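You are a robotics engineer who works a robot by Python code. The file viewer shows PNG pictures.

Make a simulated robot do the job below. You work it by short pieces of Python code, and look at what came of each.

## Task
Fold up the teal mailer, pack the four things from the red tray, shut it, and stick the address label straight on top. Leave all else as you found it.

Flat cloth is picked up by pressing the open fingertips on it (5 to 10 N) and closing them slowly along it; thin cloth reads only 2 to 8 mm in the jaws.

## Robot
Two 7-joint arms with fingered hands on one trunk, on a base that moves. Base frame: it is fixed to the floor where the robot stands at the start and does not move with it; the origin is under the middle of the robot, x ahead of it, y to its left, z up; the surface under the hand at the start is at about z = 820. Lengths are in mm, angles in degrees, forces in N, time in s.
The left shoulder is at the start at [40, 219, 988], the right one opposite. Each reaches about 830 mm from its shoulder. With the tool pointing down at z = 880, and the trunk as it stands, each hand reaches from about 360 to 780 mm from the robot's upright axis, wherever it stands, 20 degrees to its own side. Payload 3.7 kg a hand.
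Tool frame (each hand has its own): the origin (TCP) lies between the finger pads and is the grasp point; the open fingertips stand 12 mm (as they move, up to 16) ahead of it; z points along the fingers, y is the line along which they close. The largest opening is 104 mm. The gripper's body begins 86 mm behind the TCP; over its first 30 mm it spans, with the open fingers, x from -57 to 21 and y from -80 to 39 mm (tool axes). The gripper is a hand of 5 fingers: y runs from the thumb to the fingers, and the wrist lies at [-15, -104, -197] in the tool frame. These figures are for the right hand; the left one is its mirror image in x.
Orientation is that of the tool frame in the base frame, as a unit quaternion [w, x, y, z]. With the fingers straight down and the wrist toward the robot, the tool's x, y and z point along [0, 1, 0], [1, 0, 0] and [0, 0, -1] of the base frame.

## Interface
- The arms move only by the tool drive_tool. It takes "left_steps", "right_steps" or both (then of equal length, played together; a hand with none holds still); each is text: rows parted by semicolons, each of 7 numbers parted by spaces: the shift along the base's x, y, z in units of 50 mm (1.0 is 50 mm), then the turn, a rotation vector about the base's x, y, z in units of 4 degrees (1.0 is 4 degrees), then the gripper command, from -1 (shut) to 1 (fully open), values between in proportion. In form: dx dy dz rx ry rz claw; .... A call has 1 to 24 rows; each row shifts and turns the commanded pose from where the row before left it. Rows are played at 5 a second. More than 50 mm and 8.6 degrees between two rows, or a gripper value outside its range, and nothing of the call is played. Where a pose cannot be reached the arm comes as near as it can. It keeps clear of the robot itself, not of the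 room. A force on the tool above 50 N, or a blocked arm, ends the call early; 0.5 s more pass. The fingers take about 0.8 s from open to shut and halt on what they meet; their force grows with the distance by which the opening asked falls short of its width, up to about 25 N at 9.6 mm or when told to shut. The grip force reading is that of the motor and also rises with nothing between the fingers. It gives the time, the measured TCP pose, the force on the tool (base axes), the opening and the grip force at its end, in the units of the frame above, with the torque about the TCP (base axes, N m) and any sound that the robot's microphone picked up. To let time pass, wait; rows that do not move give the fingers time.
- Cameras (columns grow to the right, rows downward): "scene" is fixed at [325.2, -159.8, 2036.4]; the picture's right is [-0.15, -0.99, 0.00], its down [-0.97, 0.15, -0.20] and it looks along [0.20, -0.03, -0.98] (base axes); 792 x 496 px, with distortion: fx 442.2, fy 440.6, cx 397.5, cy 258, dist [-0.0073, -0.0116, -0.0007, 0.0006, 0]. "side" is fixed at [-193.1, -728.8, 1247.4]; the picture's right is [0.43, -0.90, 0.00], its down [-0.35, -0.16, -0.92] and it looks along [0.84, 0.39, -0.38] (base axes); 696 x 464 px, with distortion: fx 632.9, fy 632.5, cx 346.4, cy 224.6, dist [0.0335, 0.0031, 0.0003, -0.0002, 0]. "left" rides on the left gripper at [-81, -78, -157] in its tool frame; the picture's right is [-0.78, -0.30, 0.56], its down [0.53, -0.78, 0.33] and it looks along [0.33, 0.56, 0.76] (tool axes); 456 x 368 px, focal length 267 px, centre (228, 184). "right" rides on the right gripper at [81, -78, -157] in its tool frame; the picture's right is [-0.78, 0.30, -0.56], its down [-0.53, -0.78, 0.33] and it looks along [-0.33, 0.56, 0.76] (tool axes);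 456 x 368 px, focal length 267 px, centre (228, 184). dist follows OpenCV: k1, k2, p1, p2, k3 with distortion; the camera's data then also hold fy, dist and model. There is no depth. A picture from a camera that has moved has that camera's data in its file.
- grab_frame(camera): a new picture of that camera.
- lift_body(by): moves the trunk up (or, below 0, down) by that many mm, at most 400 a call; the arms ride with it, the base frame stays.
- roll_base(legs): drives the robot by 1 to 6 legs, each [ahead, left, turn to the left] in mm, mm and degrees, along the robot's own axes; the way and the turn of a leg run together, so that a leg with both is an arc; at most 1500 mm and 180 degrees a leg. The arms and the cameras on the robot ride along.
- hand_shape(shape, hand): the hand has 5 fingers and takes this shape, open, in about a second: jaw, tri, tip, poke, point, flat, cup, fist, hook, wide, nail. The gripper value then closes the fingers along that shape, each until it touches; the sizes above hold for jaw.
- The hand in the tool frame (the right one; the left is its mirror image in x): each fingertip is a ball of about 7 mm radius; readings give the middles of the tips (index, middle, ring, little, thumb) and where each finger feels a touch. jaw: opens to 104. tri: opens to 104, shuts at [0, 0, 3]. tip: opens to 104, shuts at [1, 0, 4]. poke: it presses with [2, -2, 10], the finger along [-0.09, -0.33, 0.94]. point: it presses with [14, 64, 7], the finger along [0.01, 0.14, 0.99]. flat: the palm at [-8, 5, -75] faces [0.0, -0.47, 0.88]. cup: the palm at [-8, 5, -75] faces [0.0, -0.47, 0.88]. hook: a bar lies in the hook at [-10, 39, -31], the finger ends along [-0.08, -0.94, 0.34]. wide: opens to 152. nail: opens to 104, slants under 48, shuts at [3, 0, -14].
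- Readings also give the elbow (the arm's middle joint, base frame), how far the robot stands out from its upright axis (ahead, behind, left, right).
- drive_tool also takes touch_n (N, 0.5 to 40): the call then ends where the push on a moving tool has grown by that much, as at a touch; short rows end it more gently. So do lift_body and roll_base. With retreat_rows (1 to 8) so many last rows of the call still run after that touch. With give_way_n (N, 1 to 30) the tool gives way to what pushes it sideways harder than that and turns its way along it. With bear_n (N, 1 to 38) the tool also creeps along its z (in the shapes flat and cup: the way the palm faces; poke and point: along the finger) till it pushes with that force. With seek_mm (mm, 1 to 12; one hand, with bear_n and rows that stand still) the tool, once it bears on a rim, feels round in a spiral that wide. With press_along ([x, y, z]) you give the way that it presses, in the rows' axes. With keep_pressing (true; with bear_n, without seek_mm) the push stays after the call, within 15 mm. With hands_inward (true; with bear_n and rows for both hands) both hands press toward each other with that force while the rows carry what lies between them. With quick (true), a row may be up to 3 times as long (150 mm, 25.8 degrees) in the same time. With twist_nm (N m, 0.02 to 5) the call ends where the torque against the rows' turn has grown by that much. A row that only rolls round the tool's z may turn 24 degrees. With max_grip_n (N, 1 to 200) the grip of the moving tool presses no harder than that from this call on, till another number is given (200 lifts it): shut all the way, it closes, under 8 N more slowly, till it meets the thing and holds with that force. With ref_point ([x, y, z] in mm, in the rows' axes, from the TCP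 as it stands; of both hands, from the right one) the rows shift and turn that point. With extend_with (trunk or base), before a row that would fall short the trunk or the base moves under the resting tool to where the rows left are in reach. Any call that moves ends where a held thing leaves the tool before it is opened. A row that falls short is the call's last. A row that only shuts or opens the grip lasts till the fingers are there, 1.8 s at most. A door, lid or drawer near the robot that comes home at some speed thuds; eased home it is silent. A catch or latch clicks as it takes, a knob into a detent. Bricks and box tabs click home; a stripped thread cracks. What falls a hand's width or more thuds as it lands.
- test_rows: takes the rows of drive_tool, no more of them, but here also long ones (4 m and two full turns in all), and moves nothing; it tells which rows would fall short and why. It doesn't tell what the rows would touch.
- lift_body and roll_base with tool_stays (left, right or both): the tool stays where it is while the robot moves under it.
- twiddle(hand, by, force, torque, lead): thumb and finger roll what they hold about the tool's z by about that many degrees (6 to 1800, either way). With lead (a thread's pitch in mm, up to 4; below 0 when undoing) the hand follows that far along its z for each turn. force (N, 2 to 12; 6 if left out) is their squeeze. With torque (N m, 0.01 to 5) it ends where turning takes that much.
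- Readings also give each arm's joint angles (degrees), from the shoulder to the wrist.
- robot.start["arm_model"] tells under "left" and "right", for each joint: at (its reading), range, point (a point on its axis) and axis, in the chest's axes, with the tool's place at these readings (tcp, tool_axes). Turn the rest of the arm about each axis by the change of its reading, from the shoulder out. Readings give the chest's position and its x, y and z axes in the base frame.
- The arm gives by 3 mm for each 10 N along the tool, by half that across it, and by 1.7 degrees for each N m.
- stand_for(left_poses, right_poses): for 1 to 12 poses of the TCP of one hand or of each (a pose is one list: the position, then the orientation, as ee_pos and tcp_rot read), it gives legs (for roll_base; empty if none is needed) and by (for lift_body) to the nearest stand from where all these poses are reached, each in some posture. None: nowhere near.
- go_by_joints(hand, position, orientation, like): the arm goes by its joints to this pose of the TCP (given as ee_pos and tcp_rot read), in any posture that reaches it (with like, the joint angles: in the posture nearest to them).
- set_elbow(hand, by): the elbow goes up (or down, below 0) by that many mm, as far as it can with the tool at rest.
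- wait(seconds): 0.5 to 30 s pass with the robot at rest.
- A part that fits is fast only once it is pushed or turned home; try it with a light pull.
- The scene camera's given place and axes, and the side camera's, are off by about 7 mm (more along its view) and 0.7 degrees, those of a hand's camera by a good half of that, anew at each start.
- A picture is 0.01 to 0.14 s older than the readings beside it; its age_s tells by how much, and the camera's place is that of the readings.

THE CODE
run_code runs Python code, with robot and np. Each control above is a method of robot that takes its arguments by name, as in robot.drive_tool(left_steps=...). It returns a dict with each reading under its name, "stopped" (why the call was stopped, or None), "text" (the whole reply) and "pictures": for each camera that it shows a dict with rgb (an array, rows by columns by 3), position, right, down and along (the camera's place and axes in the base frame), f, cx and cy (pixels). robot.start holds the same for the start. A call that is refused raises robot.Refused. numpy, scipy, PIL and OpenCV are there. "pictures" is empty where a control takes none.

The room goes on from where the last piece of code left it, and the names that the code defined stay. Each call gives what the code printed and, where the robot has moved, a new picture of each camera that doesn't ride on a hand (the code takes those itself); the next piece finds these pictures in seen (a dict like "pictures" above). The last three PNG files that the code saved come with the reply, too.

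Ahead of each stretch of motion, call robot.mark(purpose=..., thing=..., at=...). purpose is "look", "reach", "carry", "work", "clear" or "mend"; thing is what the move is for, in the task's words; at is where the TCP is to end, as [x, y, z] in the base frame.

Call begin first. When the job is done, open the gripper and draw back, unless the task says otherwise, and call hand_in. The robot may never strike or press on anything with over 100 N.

Request:
begin()

```text
The code runs in /workdir/runs/start0.
time: 0.0
left_ee_pos: [550.5, 66.7, 1032.3]
left_tcp_rot: [-0.001, 0.707, 0.708, 0.0]
left_contact_force: [0.0, -0.5, -0.7]
left_torque: [-0.01, 0.0, -0.01]
left_gripper_width: 103.6
left_grasp_force: 0.0
left_shape: jaw
left_fingertips: [[-5.5, 58.1, 3.1], [10.8, 59.4, 3.1], [27.6, 60.2, 0.7], [43.0, 57.4, -19.0], [0.7, -59.0, 2.7]]
left_joint angles: [93.4, 11.1, -44.6, 80.9, 46.9, -115.2, 45.9]
left_elbow: [353.3, 265.1, 1022.7]
right_ee_pos: [361.4, -339.6, 1116.3]
right_tcp_rot: [-0.001, 0.707, 0.707, 0.0]
right_contact_force: [-0.9, -0.2, 0.3]
right_torque: [0.01, 0.02, -0.01]
right_gripper_width: 103.5
right_grasp_force: 0.1
right_shape: jaw
right_fingertips: [[6.4, 58.1, 3.3], [-10.4, 59.2, 4.6], [-28.1, 58.9, -0.7], [-43.3, 57.3, -19.1], [1.0, -59.6, 1.0]]
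right_joint angles: [10.6, 125.9, 28.7, 102.7, 120.6, -81.0, 27.3]
right_elbow: [22.9, -471.0, 1183.7]
trunk travel left (down, up): [-225.0, 246.0]
robot x, y, heading: [-0.1, 2.9, -0.0]
stands out: [625.0, 428.0, 341.0, 550.0]
chest position: [1.0, -1.1, 987.4]
chest axes: [[1.0, 0.0, -0.0008], [0.0, 1.0, 0.0014], [0.0008, -0.0014, 1.0]]
at 0 s; pictures: scene, side
```

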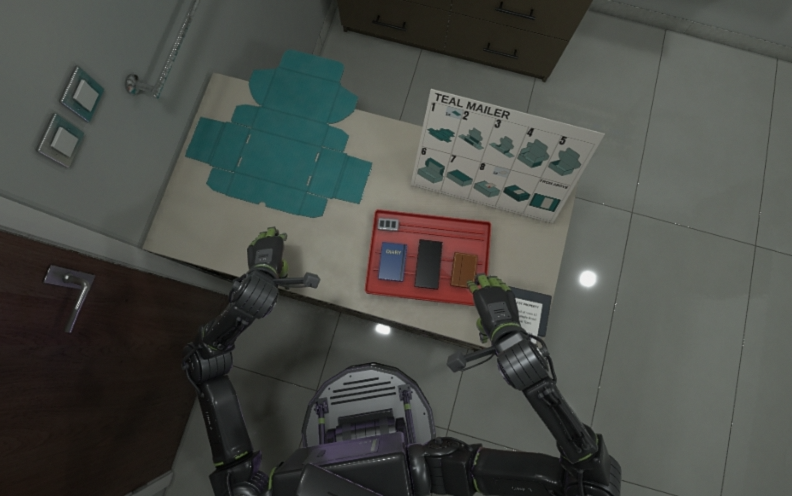

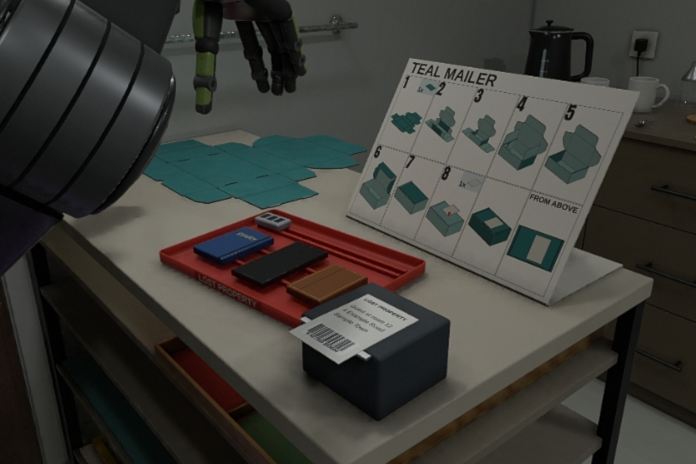

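```python
import numpy as np, cv2, os
from PIL import Image
print(robot.start.keys())
for k,v in robot.start.items():
    if k not in('pictures','text'): print(k, v)
print({k:{kk:(vv if kk!='rgb' else vv.shape) for kk,vv in v.items()} for k,v in robot.start['pictures'].items()})
def save(im,name): Image.fromarray(im).save(name)
def crop(p,x0,y0,x1,y1,s,name):
    im=p['rgb'] if isinstance(p,dict) else p
    c=cv2.resize(im[y0:y1,x0:x1],None,fx=s,fy=s,interpolation=cv2.INTER_CUBIC)
    save(c,name); return c
L=robot.grab_frame(camera='left'); R=robot.grab_frame(camera='right')
print(L.keys())
pl=L['pictures']['left']; pr=R['pictures']['right']
save(np.hstack([cv2.resize(pl['rgb'],None,fx=2,fy=2,interpolation=cv2.INTER_CUBIC),cv2.resize(pr['rgb'],None,fx=2,fy=2,interpolation=cv2.INTER_CUBIC)]),'hands.png')
S=robot.start['pictures']
crop(S['scene'],170,35,390,235,5,'sc.png')
crop(S['side'],340,50,650,310,4,'si.png')
```

```text
dict_keys(['stopped', 'text', 'time', 'left_ee_pos', 'left_tcp_rot', 'left_contact_force', 'left_torque', 'left_gripper_width', 'left_grasp_force', 'left_shape', 'left_fingertips', 'left_joint angles', 'left_elbow', 'right_ee_pos', 'right_tcp_rot', 'right_contact_force', 'right_torque', 'right_gripper_width', 'right_grasp_force', 'right_shape', 'right_fingertips', 'right_joint angles', 'right_elbow', 'trunk travel left (down, up)', 'robot x, y, heading', 'stands out', 'chest position', 'chest axes', 'pictures', 'arm_model'])
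stopped None
time 0.0
left_ee_pos [550.5, 66.7, 1032.3]
left_tcp_rot [-0.001, 0.707, 0.708, 0.0]
left_contact_force [0.0, -0.5, -0.7]
left_torque [-0.01, 0.0, -0.01]
left_gripper_width 103.6
left_grasp_force 0.0
left_shape jaw
left_fingertips [[-5.5, 58.1, 3.1], [10.8, 59.4, 3.1], [27.6, 60.2, 0.7], [43.0, 57.4, -19.0], [0.7, -59.0, 2.7]]
left_joint angles [93.4, 11.1, -44.6, 80.9, 46.9, -115.2, 45.9]
left_elbow [353.3, 265.1, 1022.7]
right_ee_pos [361.4, -339.6, 1116.3]
right_tcp_rot [-0.001, 0.707, 0.707, 0.0]
right_contact_force [-0.9, -0.2, 0.3]
right_torque [0.01, 0.02, -0.01]
right_gripper_width 103.5
right_grasp_force 0.1
right_shape jaw
right_fingertips [[6.4, 58.1, 3.3], [-10.4, 59.2, 4.6], [-28.1, 58.9, -0.7], [-43.3, 57.3, -19.1], [1.0, -59.6, 1.0]]
right_joint angles [10.6, 125.9, 28.7, 102.7, 120.6, -81.0, 27.3]
right_elbow [22.9, -471.0, 1183.7]
trunk travel left (down, up) [-225.0, 246.0]
robot x, y, heading [-0.1, 2.9, -0.0]
stands out [625.0, 428.0, 341.0, 550.0]
chest position [1.0, -1.1, 987.4]
chest axes [[1.0, 0.0, -0.0008], [0.0, 1.0, 0.0014], [0.0008, -0.0014, 1.0]]
arm_model {'left': {'at': [93.41, 11.15, -44.61, 80.87, 46.94, -115.17, 45.9], 'range': [[-66.0, 170.0], [-23.0, 147.0], [-147.0, 147.0], [2.0, 144.0], [-164.0, 164.0], [-115.0, 115.0], [-172.0, 172.0]], 'point': [[39.2, 152.0, 0.4], [39.2, 220.5, 0.3], [132.4, 238.9, 5.9], [351.7, 268.1, 33.4], [393.8, 213.3, 99.7], [443.0, 84.2, 243.1], [476.1, 84.1, 199.2]], 'axis': [[0.0, -1.0, 0.0014], [-0.0603, 0.0014, 0.9982], [-0.9793, -0.1934, -0.0589], [0.1797, -0.6995, -0.6917], [-0.2468, 0.6486, -0.72], [-0.573, -0.6968, -0.4313], [-0.6024, 0.0013, 0.7982]], 'slides': [False, False, False, False, False, False, False], 'tcp': [547.6, 68.9, 45.9], 'tool_axes': [[-0.0003, 1.0, -0.0018], [1.0, 0.0003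, 0.0007], [0.0007, -0.0018, -1.0]]}, 'right': {'at': [10.59, 125.91, 28.72, 102.7, 120.61, -81.05, 27.3], 'range': [[-66.0, 170.0], [-23.0, 147.0], [-147.0, 147.0], [2.0, 144.0], [-164.0, 164.0], [-115.0, 115.0], [-172.0, 172.0]], 'point': [[39.2, -149.2, 0.8], [39.2, -217.8, 0.9], [28.9, -294.8, 55.9], [20.6, -468.8, 195.0], [96.4, -440.8, 246.5], [254.6, -350.5, 326.9], [287.7, -350.6, 283.0]], 'axis': [[0.0, -1.0, 0.0014], [-0.9828, -0.0003, -0.1846], [-0.1083, -0.8091, 0.5776], [-0.6035, 0.5152, 0.6086], [0.7945, 0.4536, 0.4039], [0.3658, -0.8882, 0.2779], [0.6025, -0.0016, -0.7981]], 'slides': [False, False, False, False, False, False, False], 'tcp': [359.2, -335.9, 129.7], 'tool_axes': [[0.0002, 1.0, -0.0018], [1.0, -0.0002, 0.0009], [0.0009, -0.0018, -1.0]]}}
{'scene': {'position': array([ 325.2, -159.8, 2036.4]), 'right': array([-0.1547, -0.988 ,  0.    ]), 'down': array([-0.9679,  0.1515, -0.2006]), 'along': array([ 0.1982, -0.031 , -0.9797]), 'f': 442.2, 'cx': 397.5, 'cy': 258.0, 'fy': 440.6, 'dist': array([-0.0073, -0.0116, -0.0007,  0.0006,  0.    ]), 'model': 'radial', 'age_s': 0.05, 'rgb': (496, 792, 3)}, 'right': {'position': array([ 282.6, -258.4, 1272.3]), 'right': array([ 0.2958, -0.7773,  0.5553]), 'down': array([-0.7759, -0.5346, -0.3349]), 'along': array([ 0.5572, -0.3317, -0.7613]), 'f': 266.6, 'cx': 228.0, 'cy': 184.0, 'age_s': 0.037, 'rgb': (368, 456, 3)}, 'left': {'position': array([ 471.6,  -15.3, 1190. ]), 'right': array([-0.2961, -0.7758, -0.5572]), 'down': array([-0.778 ,  0.5342, -0.3305]), 'along': array([ 0.5541,  0.3357, -0.7618]), 'f': 266.6, 'cx': 228.0, 'cy': 184.0, 'age_s': 0.025, 'rgb': (368, 456, 3)}, 'side': {'position': array([-193.1, -728.8, 1247.4]), 'right': array([ 0.4271, -0.9042,  0.    ]), 'down': array([-0.3451, -0.163 ,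 -0.9243]), 'along': array([ 0.8358,  0.3948, -0.3816]), 'f': 632.9, 'cx': 346.4, 'cy': 224.6, 'fy': 632.5, 'dist': array([ 0.0335,  0.0031,  0.0003, -0.0002,  0.    ]), 'model': 'radial', 'age_s': 0.043, 'rgb': (464, 696, 3)}}
dict_keys(['stopped', 'text', 'taken', 'pictures'])
at 0 s; pictures: hands.png, sc.png, si.png
```

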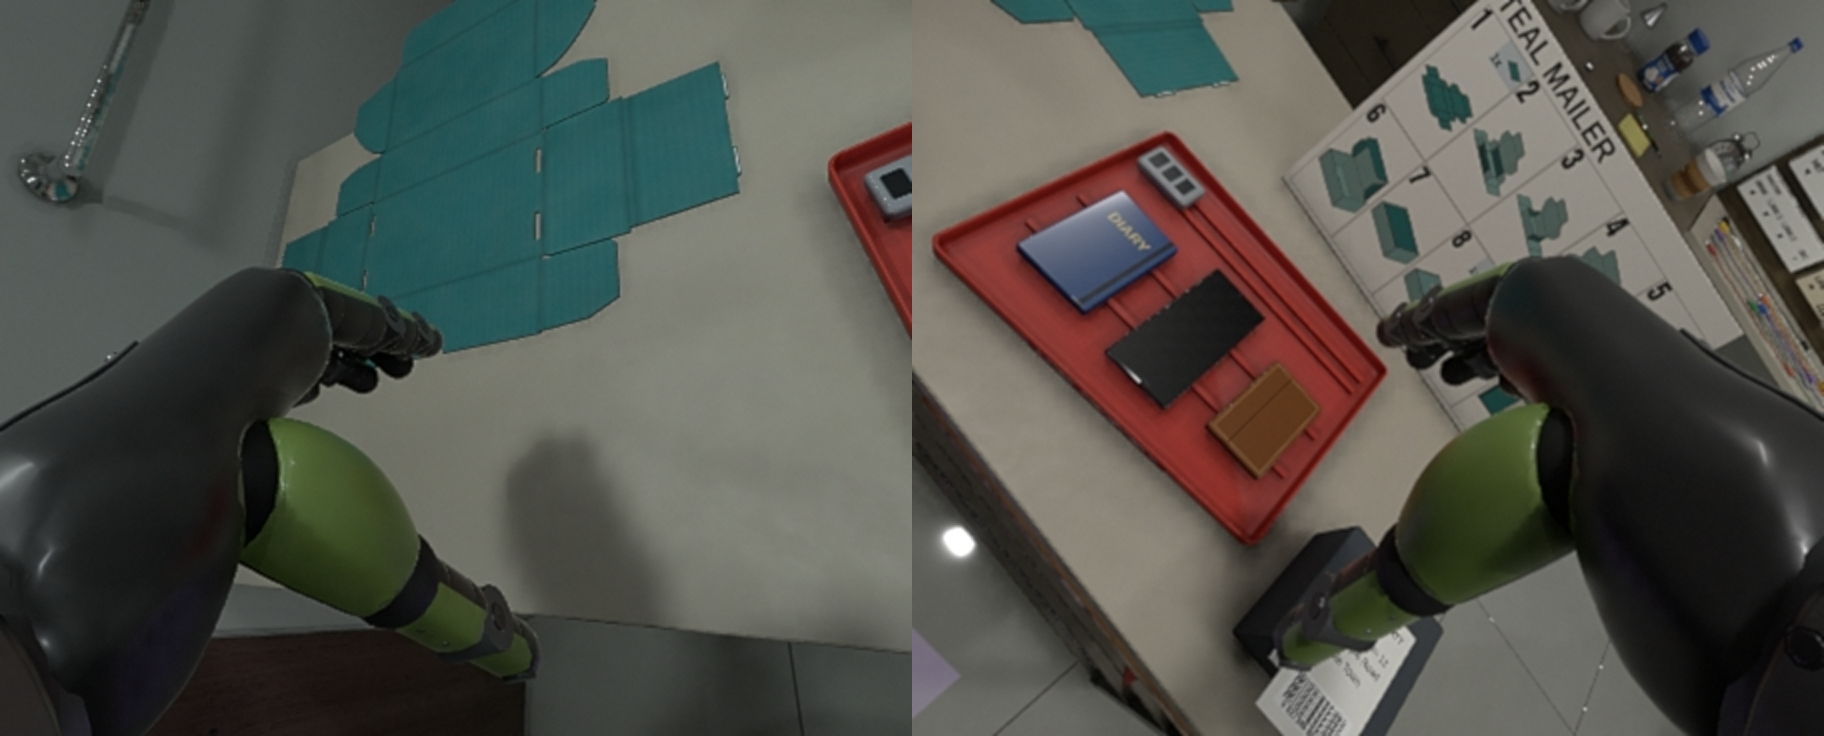

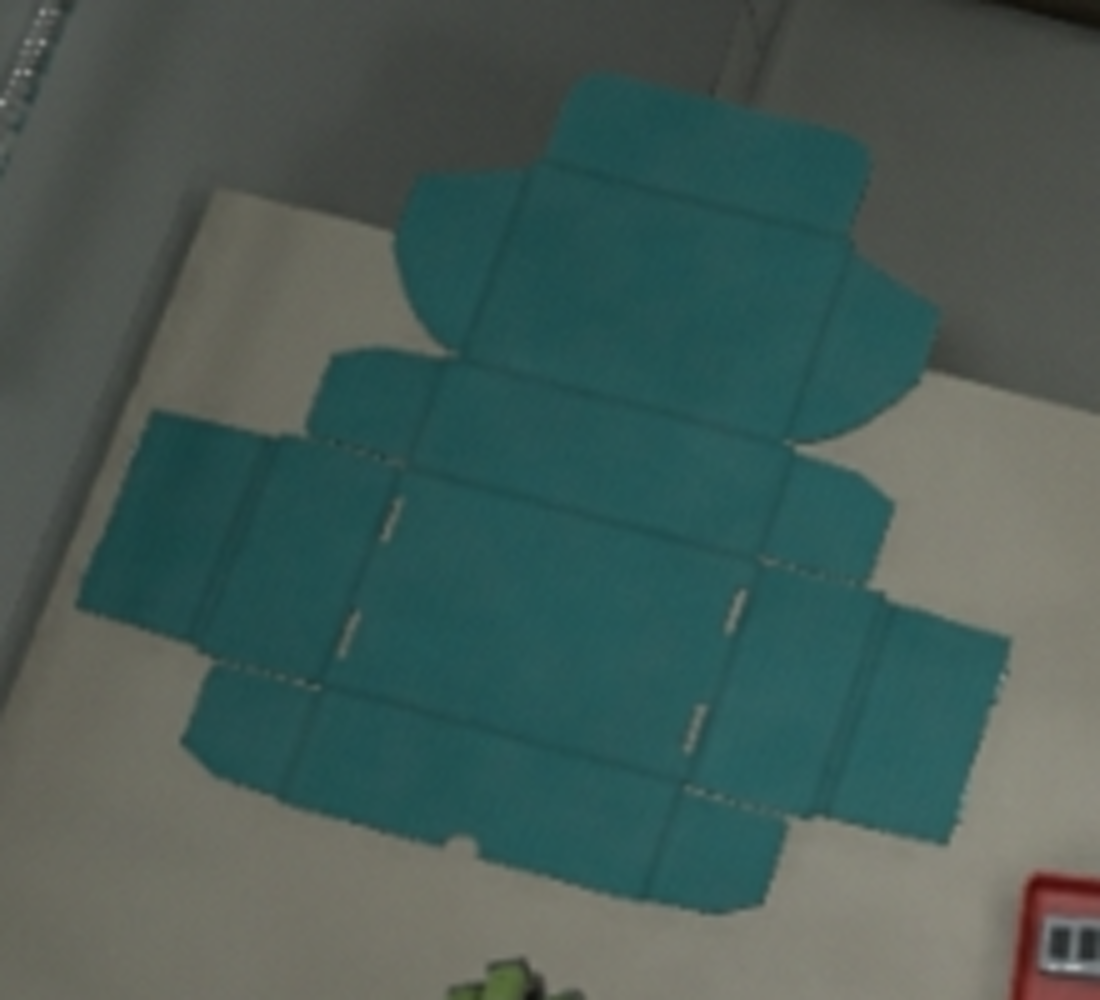

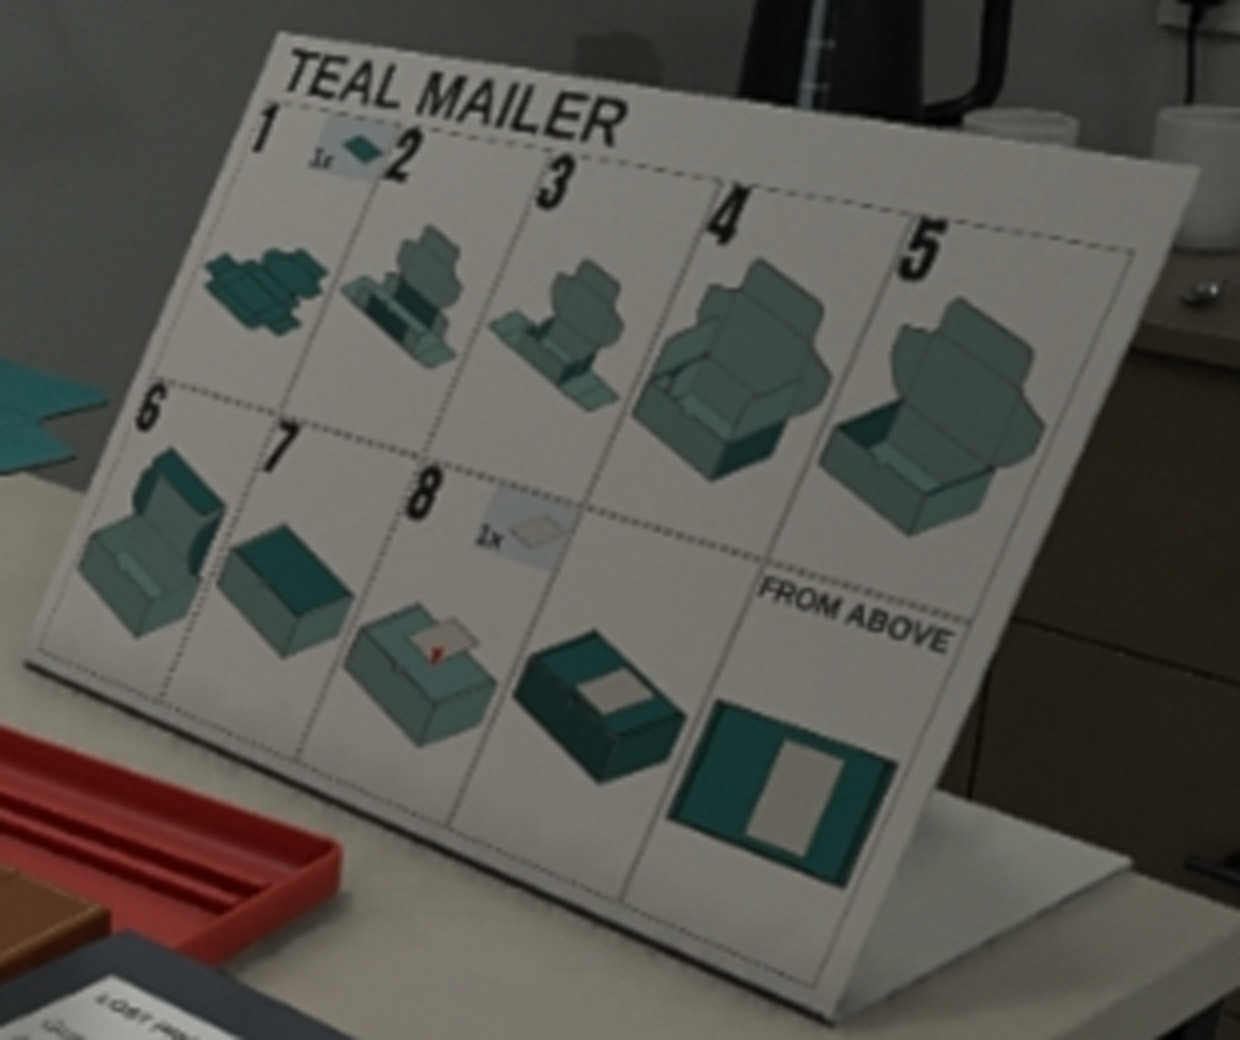

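```python
def K_of(p):
    return np.array([[p['f'],0,p['cx']],[0,p.get('fy',p['f']),p['cy']],[0,0,1.]]), np.array(p.get('dist',np.zeros(5)),float)
def Rc(p):
    M=np.array([p['right'],p['down'],p['along']],float)
    u,s,vt=np.linalg.svd(M); return u@vt
def proj(p,P):
    P=np.asarray(P,float); sh=P.shape[:-1]
    Q=(P.reshape(-1,3)-p['position'])@Rc(p).T
    K,d=K_of(p)
    x=Q[:,0]/Q[:,2]; y=Q[:,1]/Q[:,2]; r2=x*x+y*y
    r2c=np.minimum(r2,3)
    k=1+d[0]*r2c+d[1]*r2c**2+d[4]*r2c**3
    xd=x*k+2*d[2]*x*y+d[3]*(r2+2*x*x); yd=y*k+d[2]*(r2+2*y*y)+2*d[3]*x*y
    uv=np.stack([K[0,0]*xd+K[0,2],K[1,1]*yd+K[1,2]],-1)
    uv[Q[:,2]<=0]=-1e4
    return uv.reshape(sh+(2,))
def ray(p,uv):
    K,d=K_of(p)
    n=cv2.undistortPoints(np.array(uv,float).reshape(-1,1,2),K,d).reshape(-1,2)
    v=np.c_[n,np.ones(len(n))]@Rc(p)
    return v/np.linalg.norm(v,axis=1,keepdims=True)
def onz(p,uv,z):
    v=ray(p,uv); t=(z-p['position'][2])/v[:,2]
    return p['position']+v*t[:,None]
def ortho(p,x0,x1,y0,y1,z,s=2,grid=50,gain=1.0):
    # picture: up = +x, left = +y
    xs=np.arange(x1,x0,-1/s); ys=np.arange(y1,y0,-1/s)
    X,Y=np.meshgrid(xs,ys,indexing='ij')
    uv=proj(p,np.stack([X,Y,np.full_like(X,z)],-1)).astype(np.float32)
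    im=cv2.remap(p['rgb'],uv[...,0],uv[...,1],cv2.INTER_CUBIC)
    im=np.clip(im*gain,0,255).astype(np.uint8)
    if grid:
        for x in range(int(np.ceil(x0/grid)*grid),int(x1),grid):
            r=int((x1-x)*s); cv2.line(im,(0,r),(12,r),(255,255,0),1); cv2.putText(im,str(x),(14,r+4),0,0.45,(255,255,0),1)
            for y in range(int(np.ceil(y0/grid)*grid),int(y1),grid):
                c=int((y1-y)*s); cv2.drawMarker(im,(c,r),(255,255,0),cv2.MARKER_CROSS,5,1)
        for y in range(int(np.ceil(y0/grid)*grid),int(y1),grid):
            c=int((y1-y)*s); cv2.putText(im,str(y),(c-12,14),0,0.45,(255,255,0),1)
    return im
save(ortho(S['scene'],200,1300,-700,700,820,1.1,100,1.4),'o1.png')
save(ortho(pl,550,1200,-150,600,820,2,50,1.4),'o2.png')
save(ortho(S['scene'],550,1200,-150,600,820,2,50,1.4),'o3.png')
```

```text
at 0 s; pictures: o1.png, o2.png, o3.png
```

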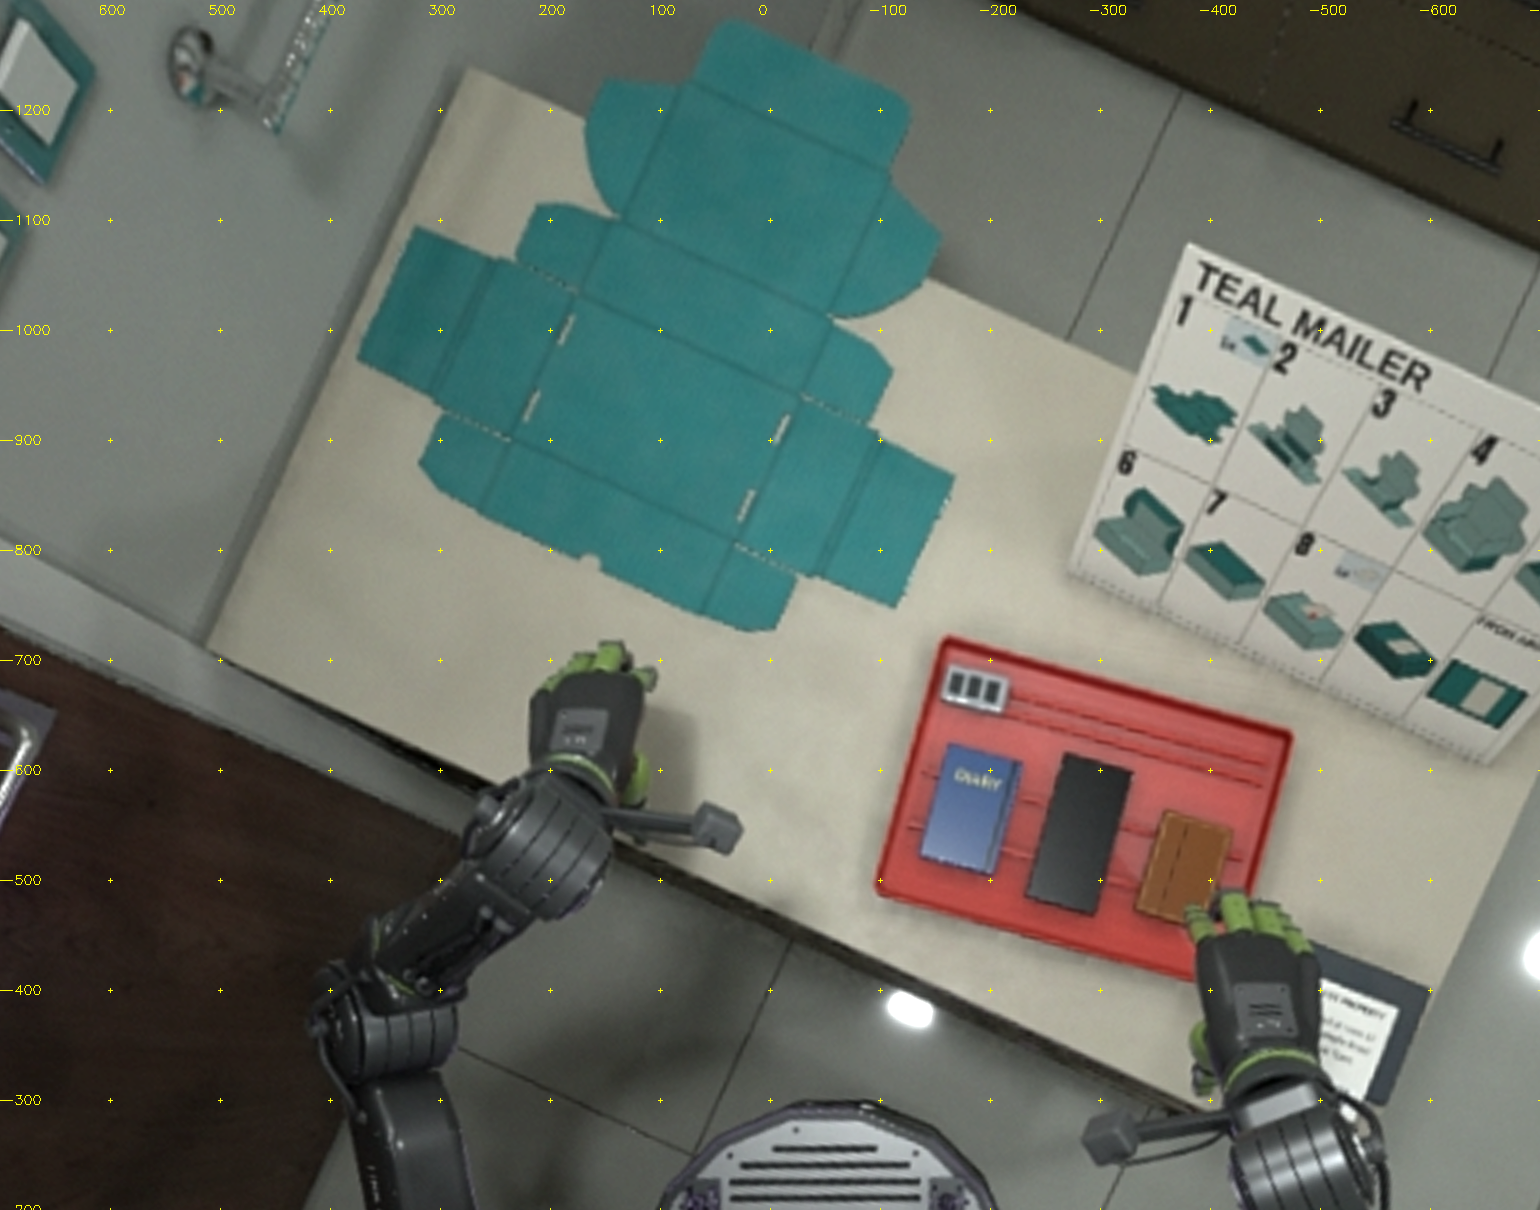

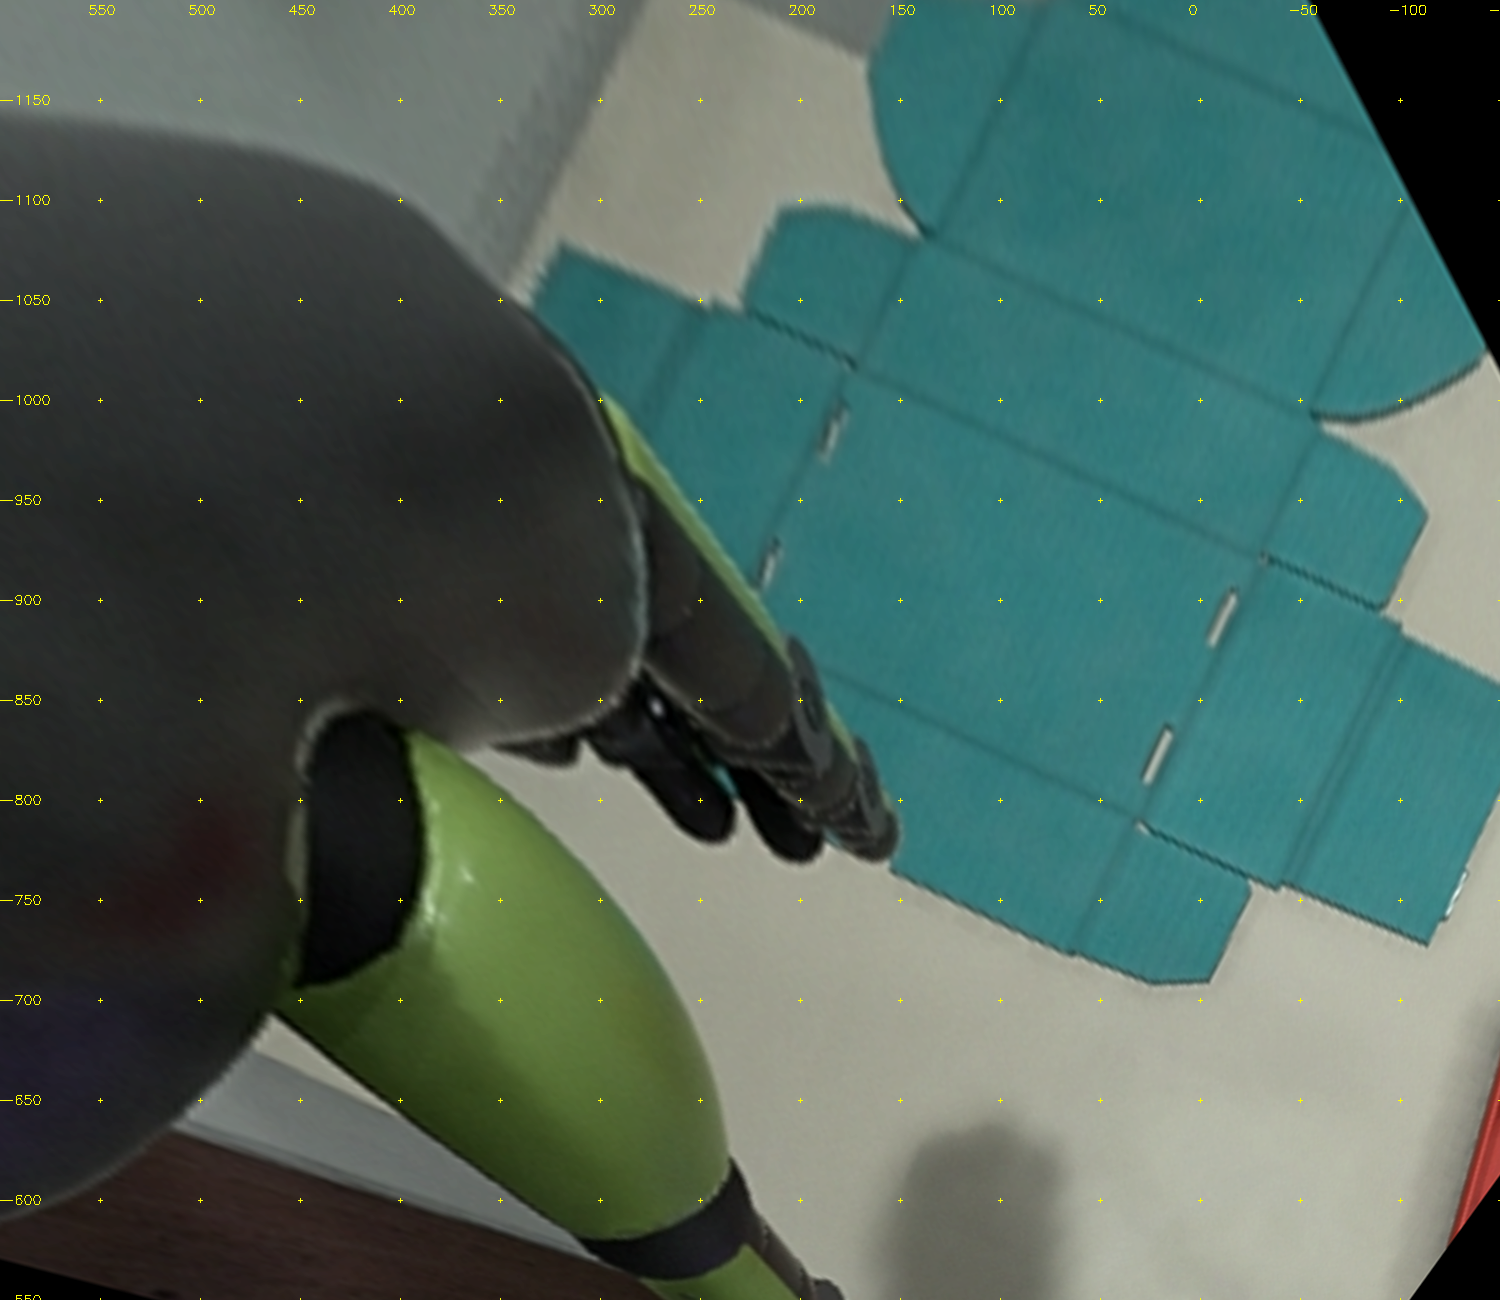

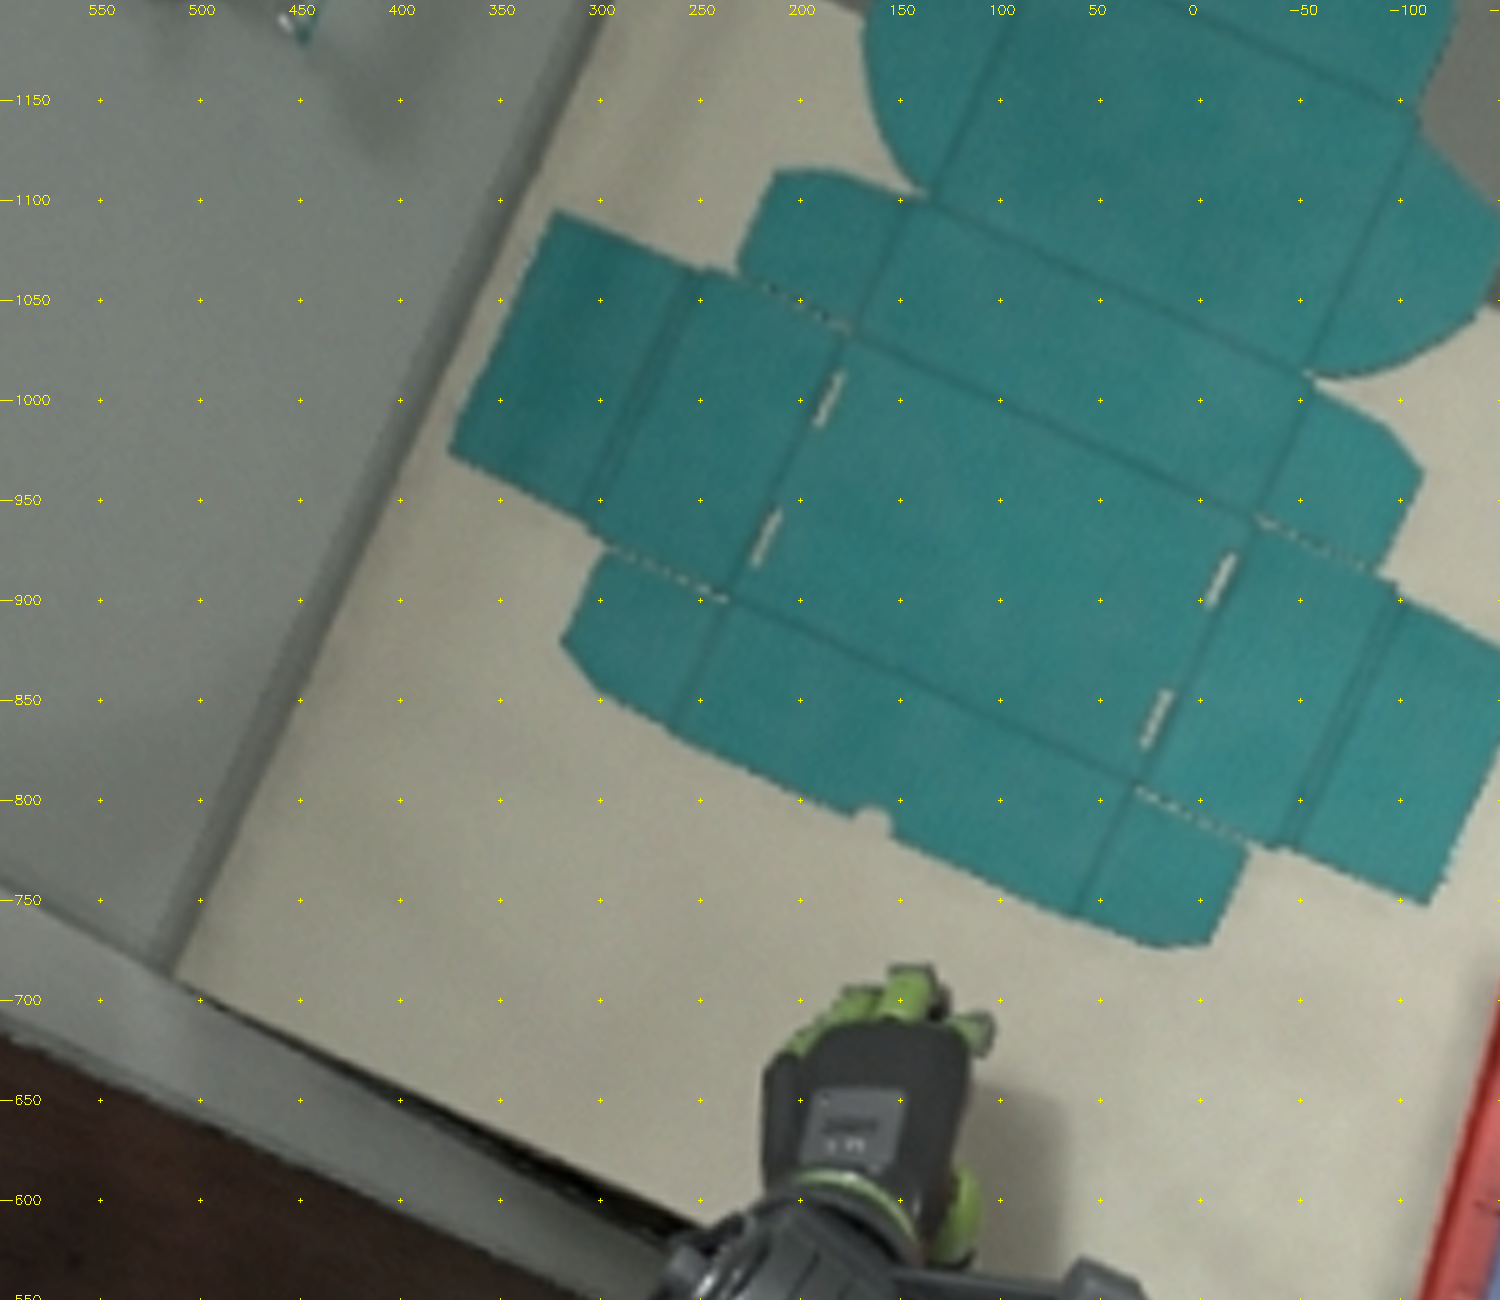

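```python
def avg(cam,n=6):
    ps=[robot.grab_frame(camera=cam)['pictures'][cam] for i in range(n)]
    p=dict(ps[-1]); p['rgb']=np.mean([q['rgb'].astype(np.float32) for q in ps],0).round().astype(np.uint8); return p
A0={c:avg(c) for c in('scene','side','left','right')}
def cropg(p,x0,y0,x1,y1,s,name=None,g=1.5):
    im=p['rgb'] if isinstance(p,dict) else p
    c=cv2.resize(im[y0:y1,x0:x1],None,fx=s,fy=s,interpolation=cv2.INTER_CUBIC)
    c=np.clip(c*g,0,255).astype(np.uint8)
    if name: save(c,name)
    return c
cropg(A0['side'],130,120,380,220,6,'a.png',1.8)
cropg(A0['left'],130,0,390,190,5,'b.png',1.5)
cropg(A0['side'],150,200,460,430,4,'c.png',1.7)
```

```text
at 0 s; pictures: a.png, b.png, c.png
```

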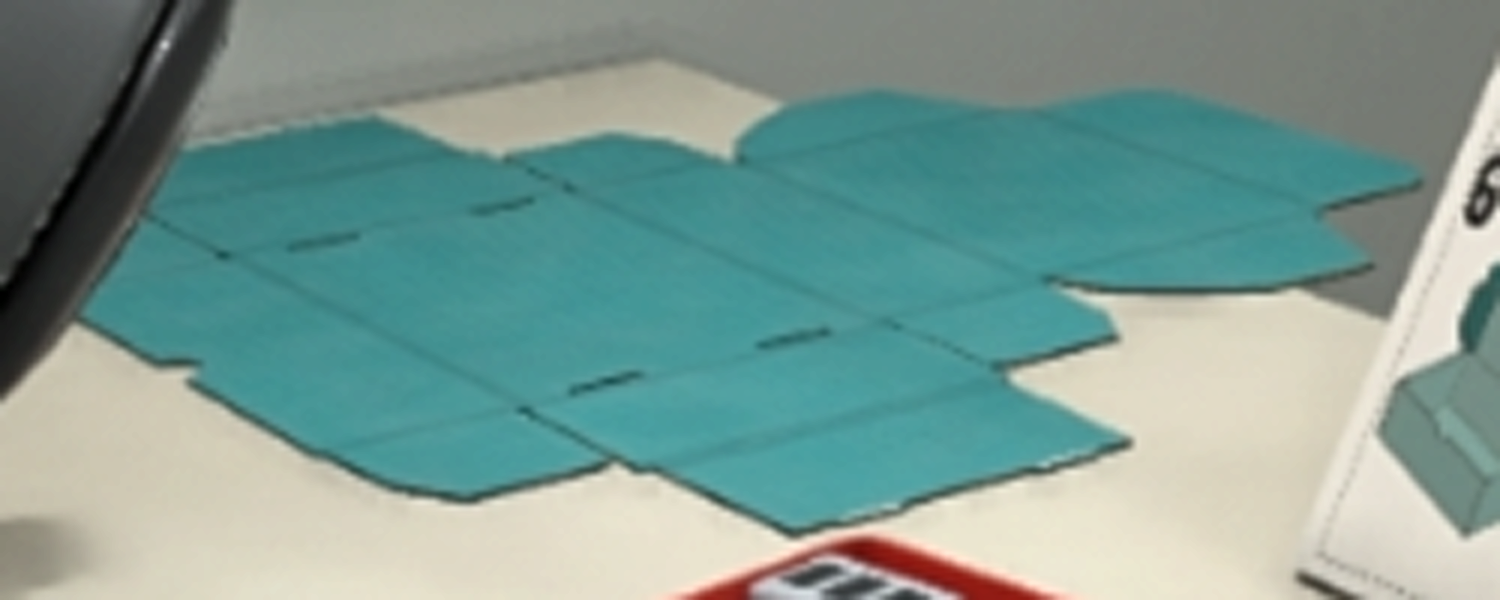

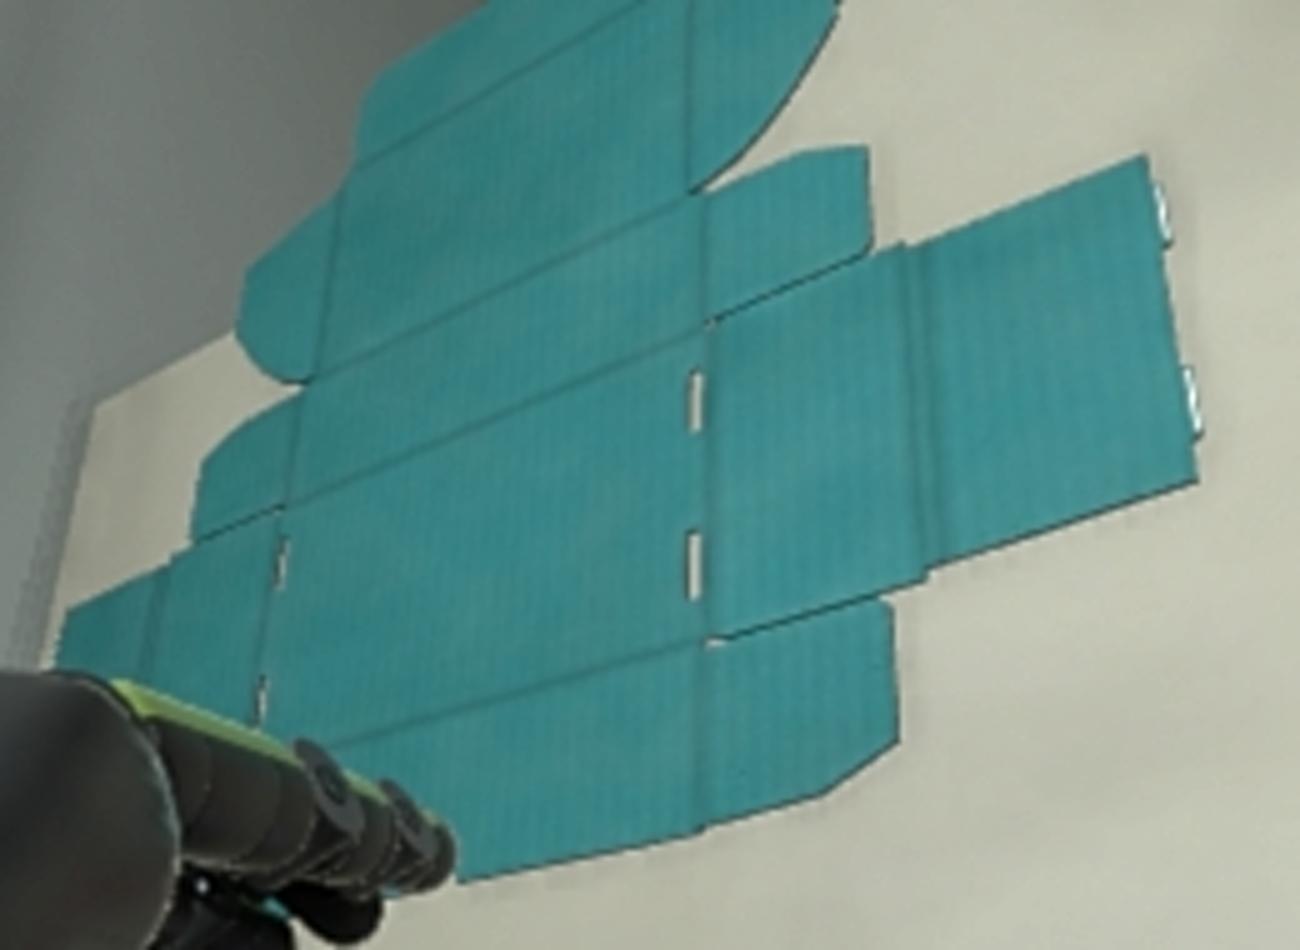

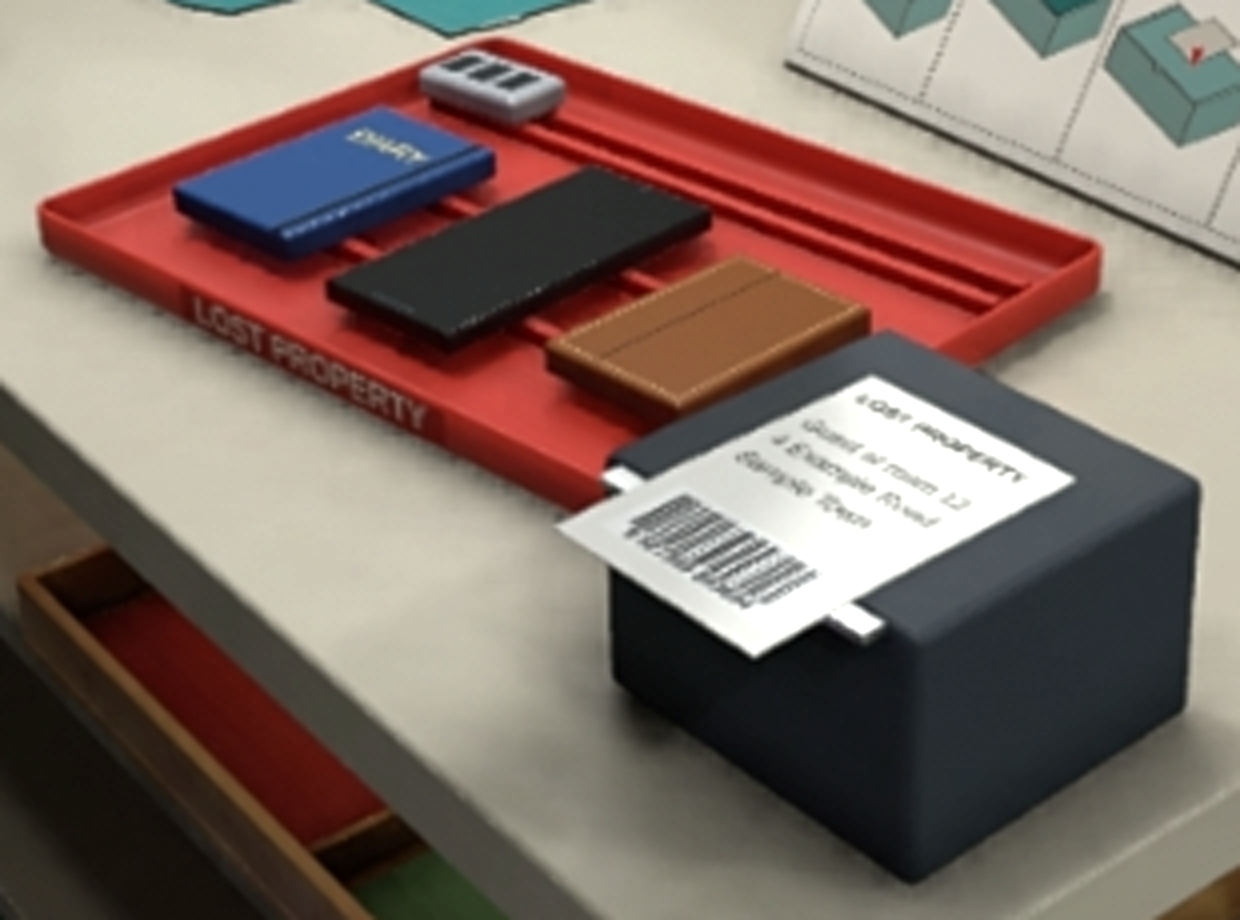

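```python
from scipy.spatial.transform import Rotation as Rot
TH=np.radians(-24.6)
RT=Rot.from_euler('z',TH).as_matrix()   # table->base
def T2B(p): return np.asarray(p,float)@RT.T
def B2T(p): return np.asarray(p,float)@RT
def orthoT(p,u0,u1,v0,v1,z,s=2,grid=50,gain=1.4):
    q=dict(p); q['position']=B2T(p['position'])
    for k in('right','down','along'): q[k]=B2T(p[k])
    return ortho(q,u0,u1,v0,v1,z,s,grid,gain)
save(orthoT(A0['left'],600,1150,170,770,822,2.5,50),'a.png')
save(orthoT(A0['scene'],600,1170,170,770,822,2.5,50),'b.png')
save(orthoT(A0['scene'],0,1200,-500,1000,822,1,100),'c.png')
```

```text
at 0 s; pictures: a.png, b.png, c.png
```

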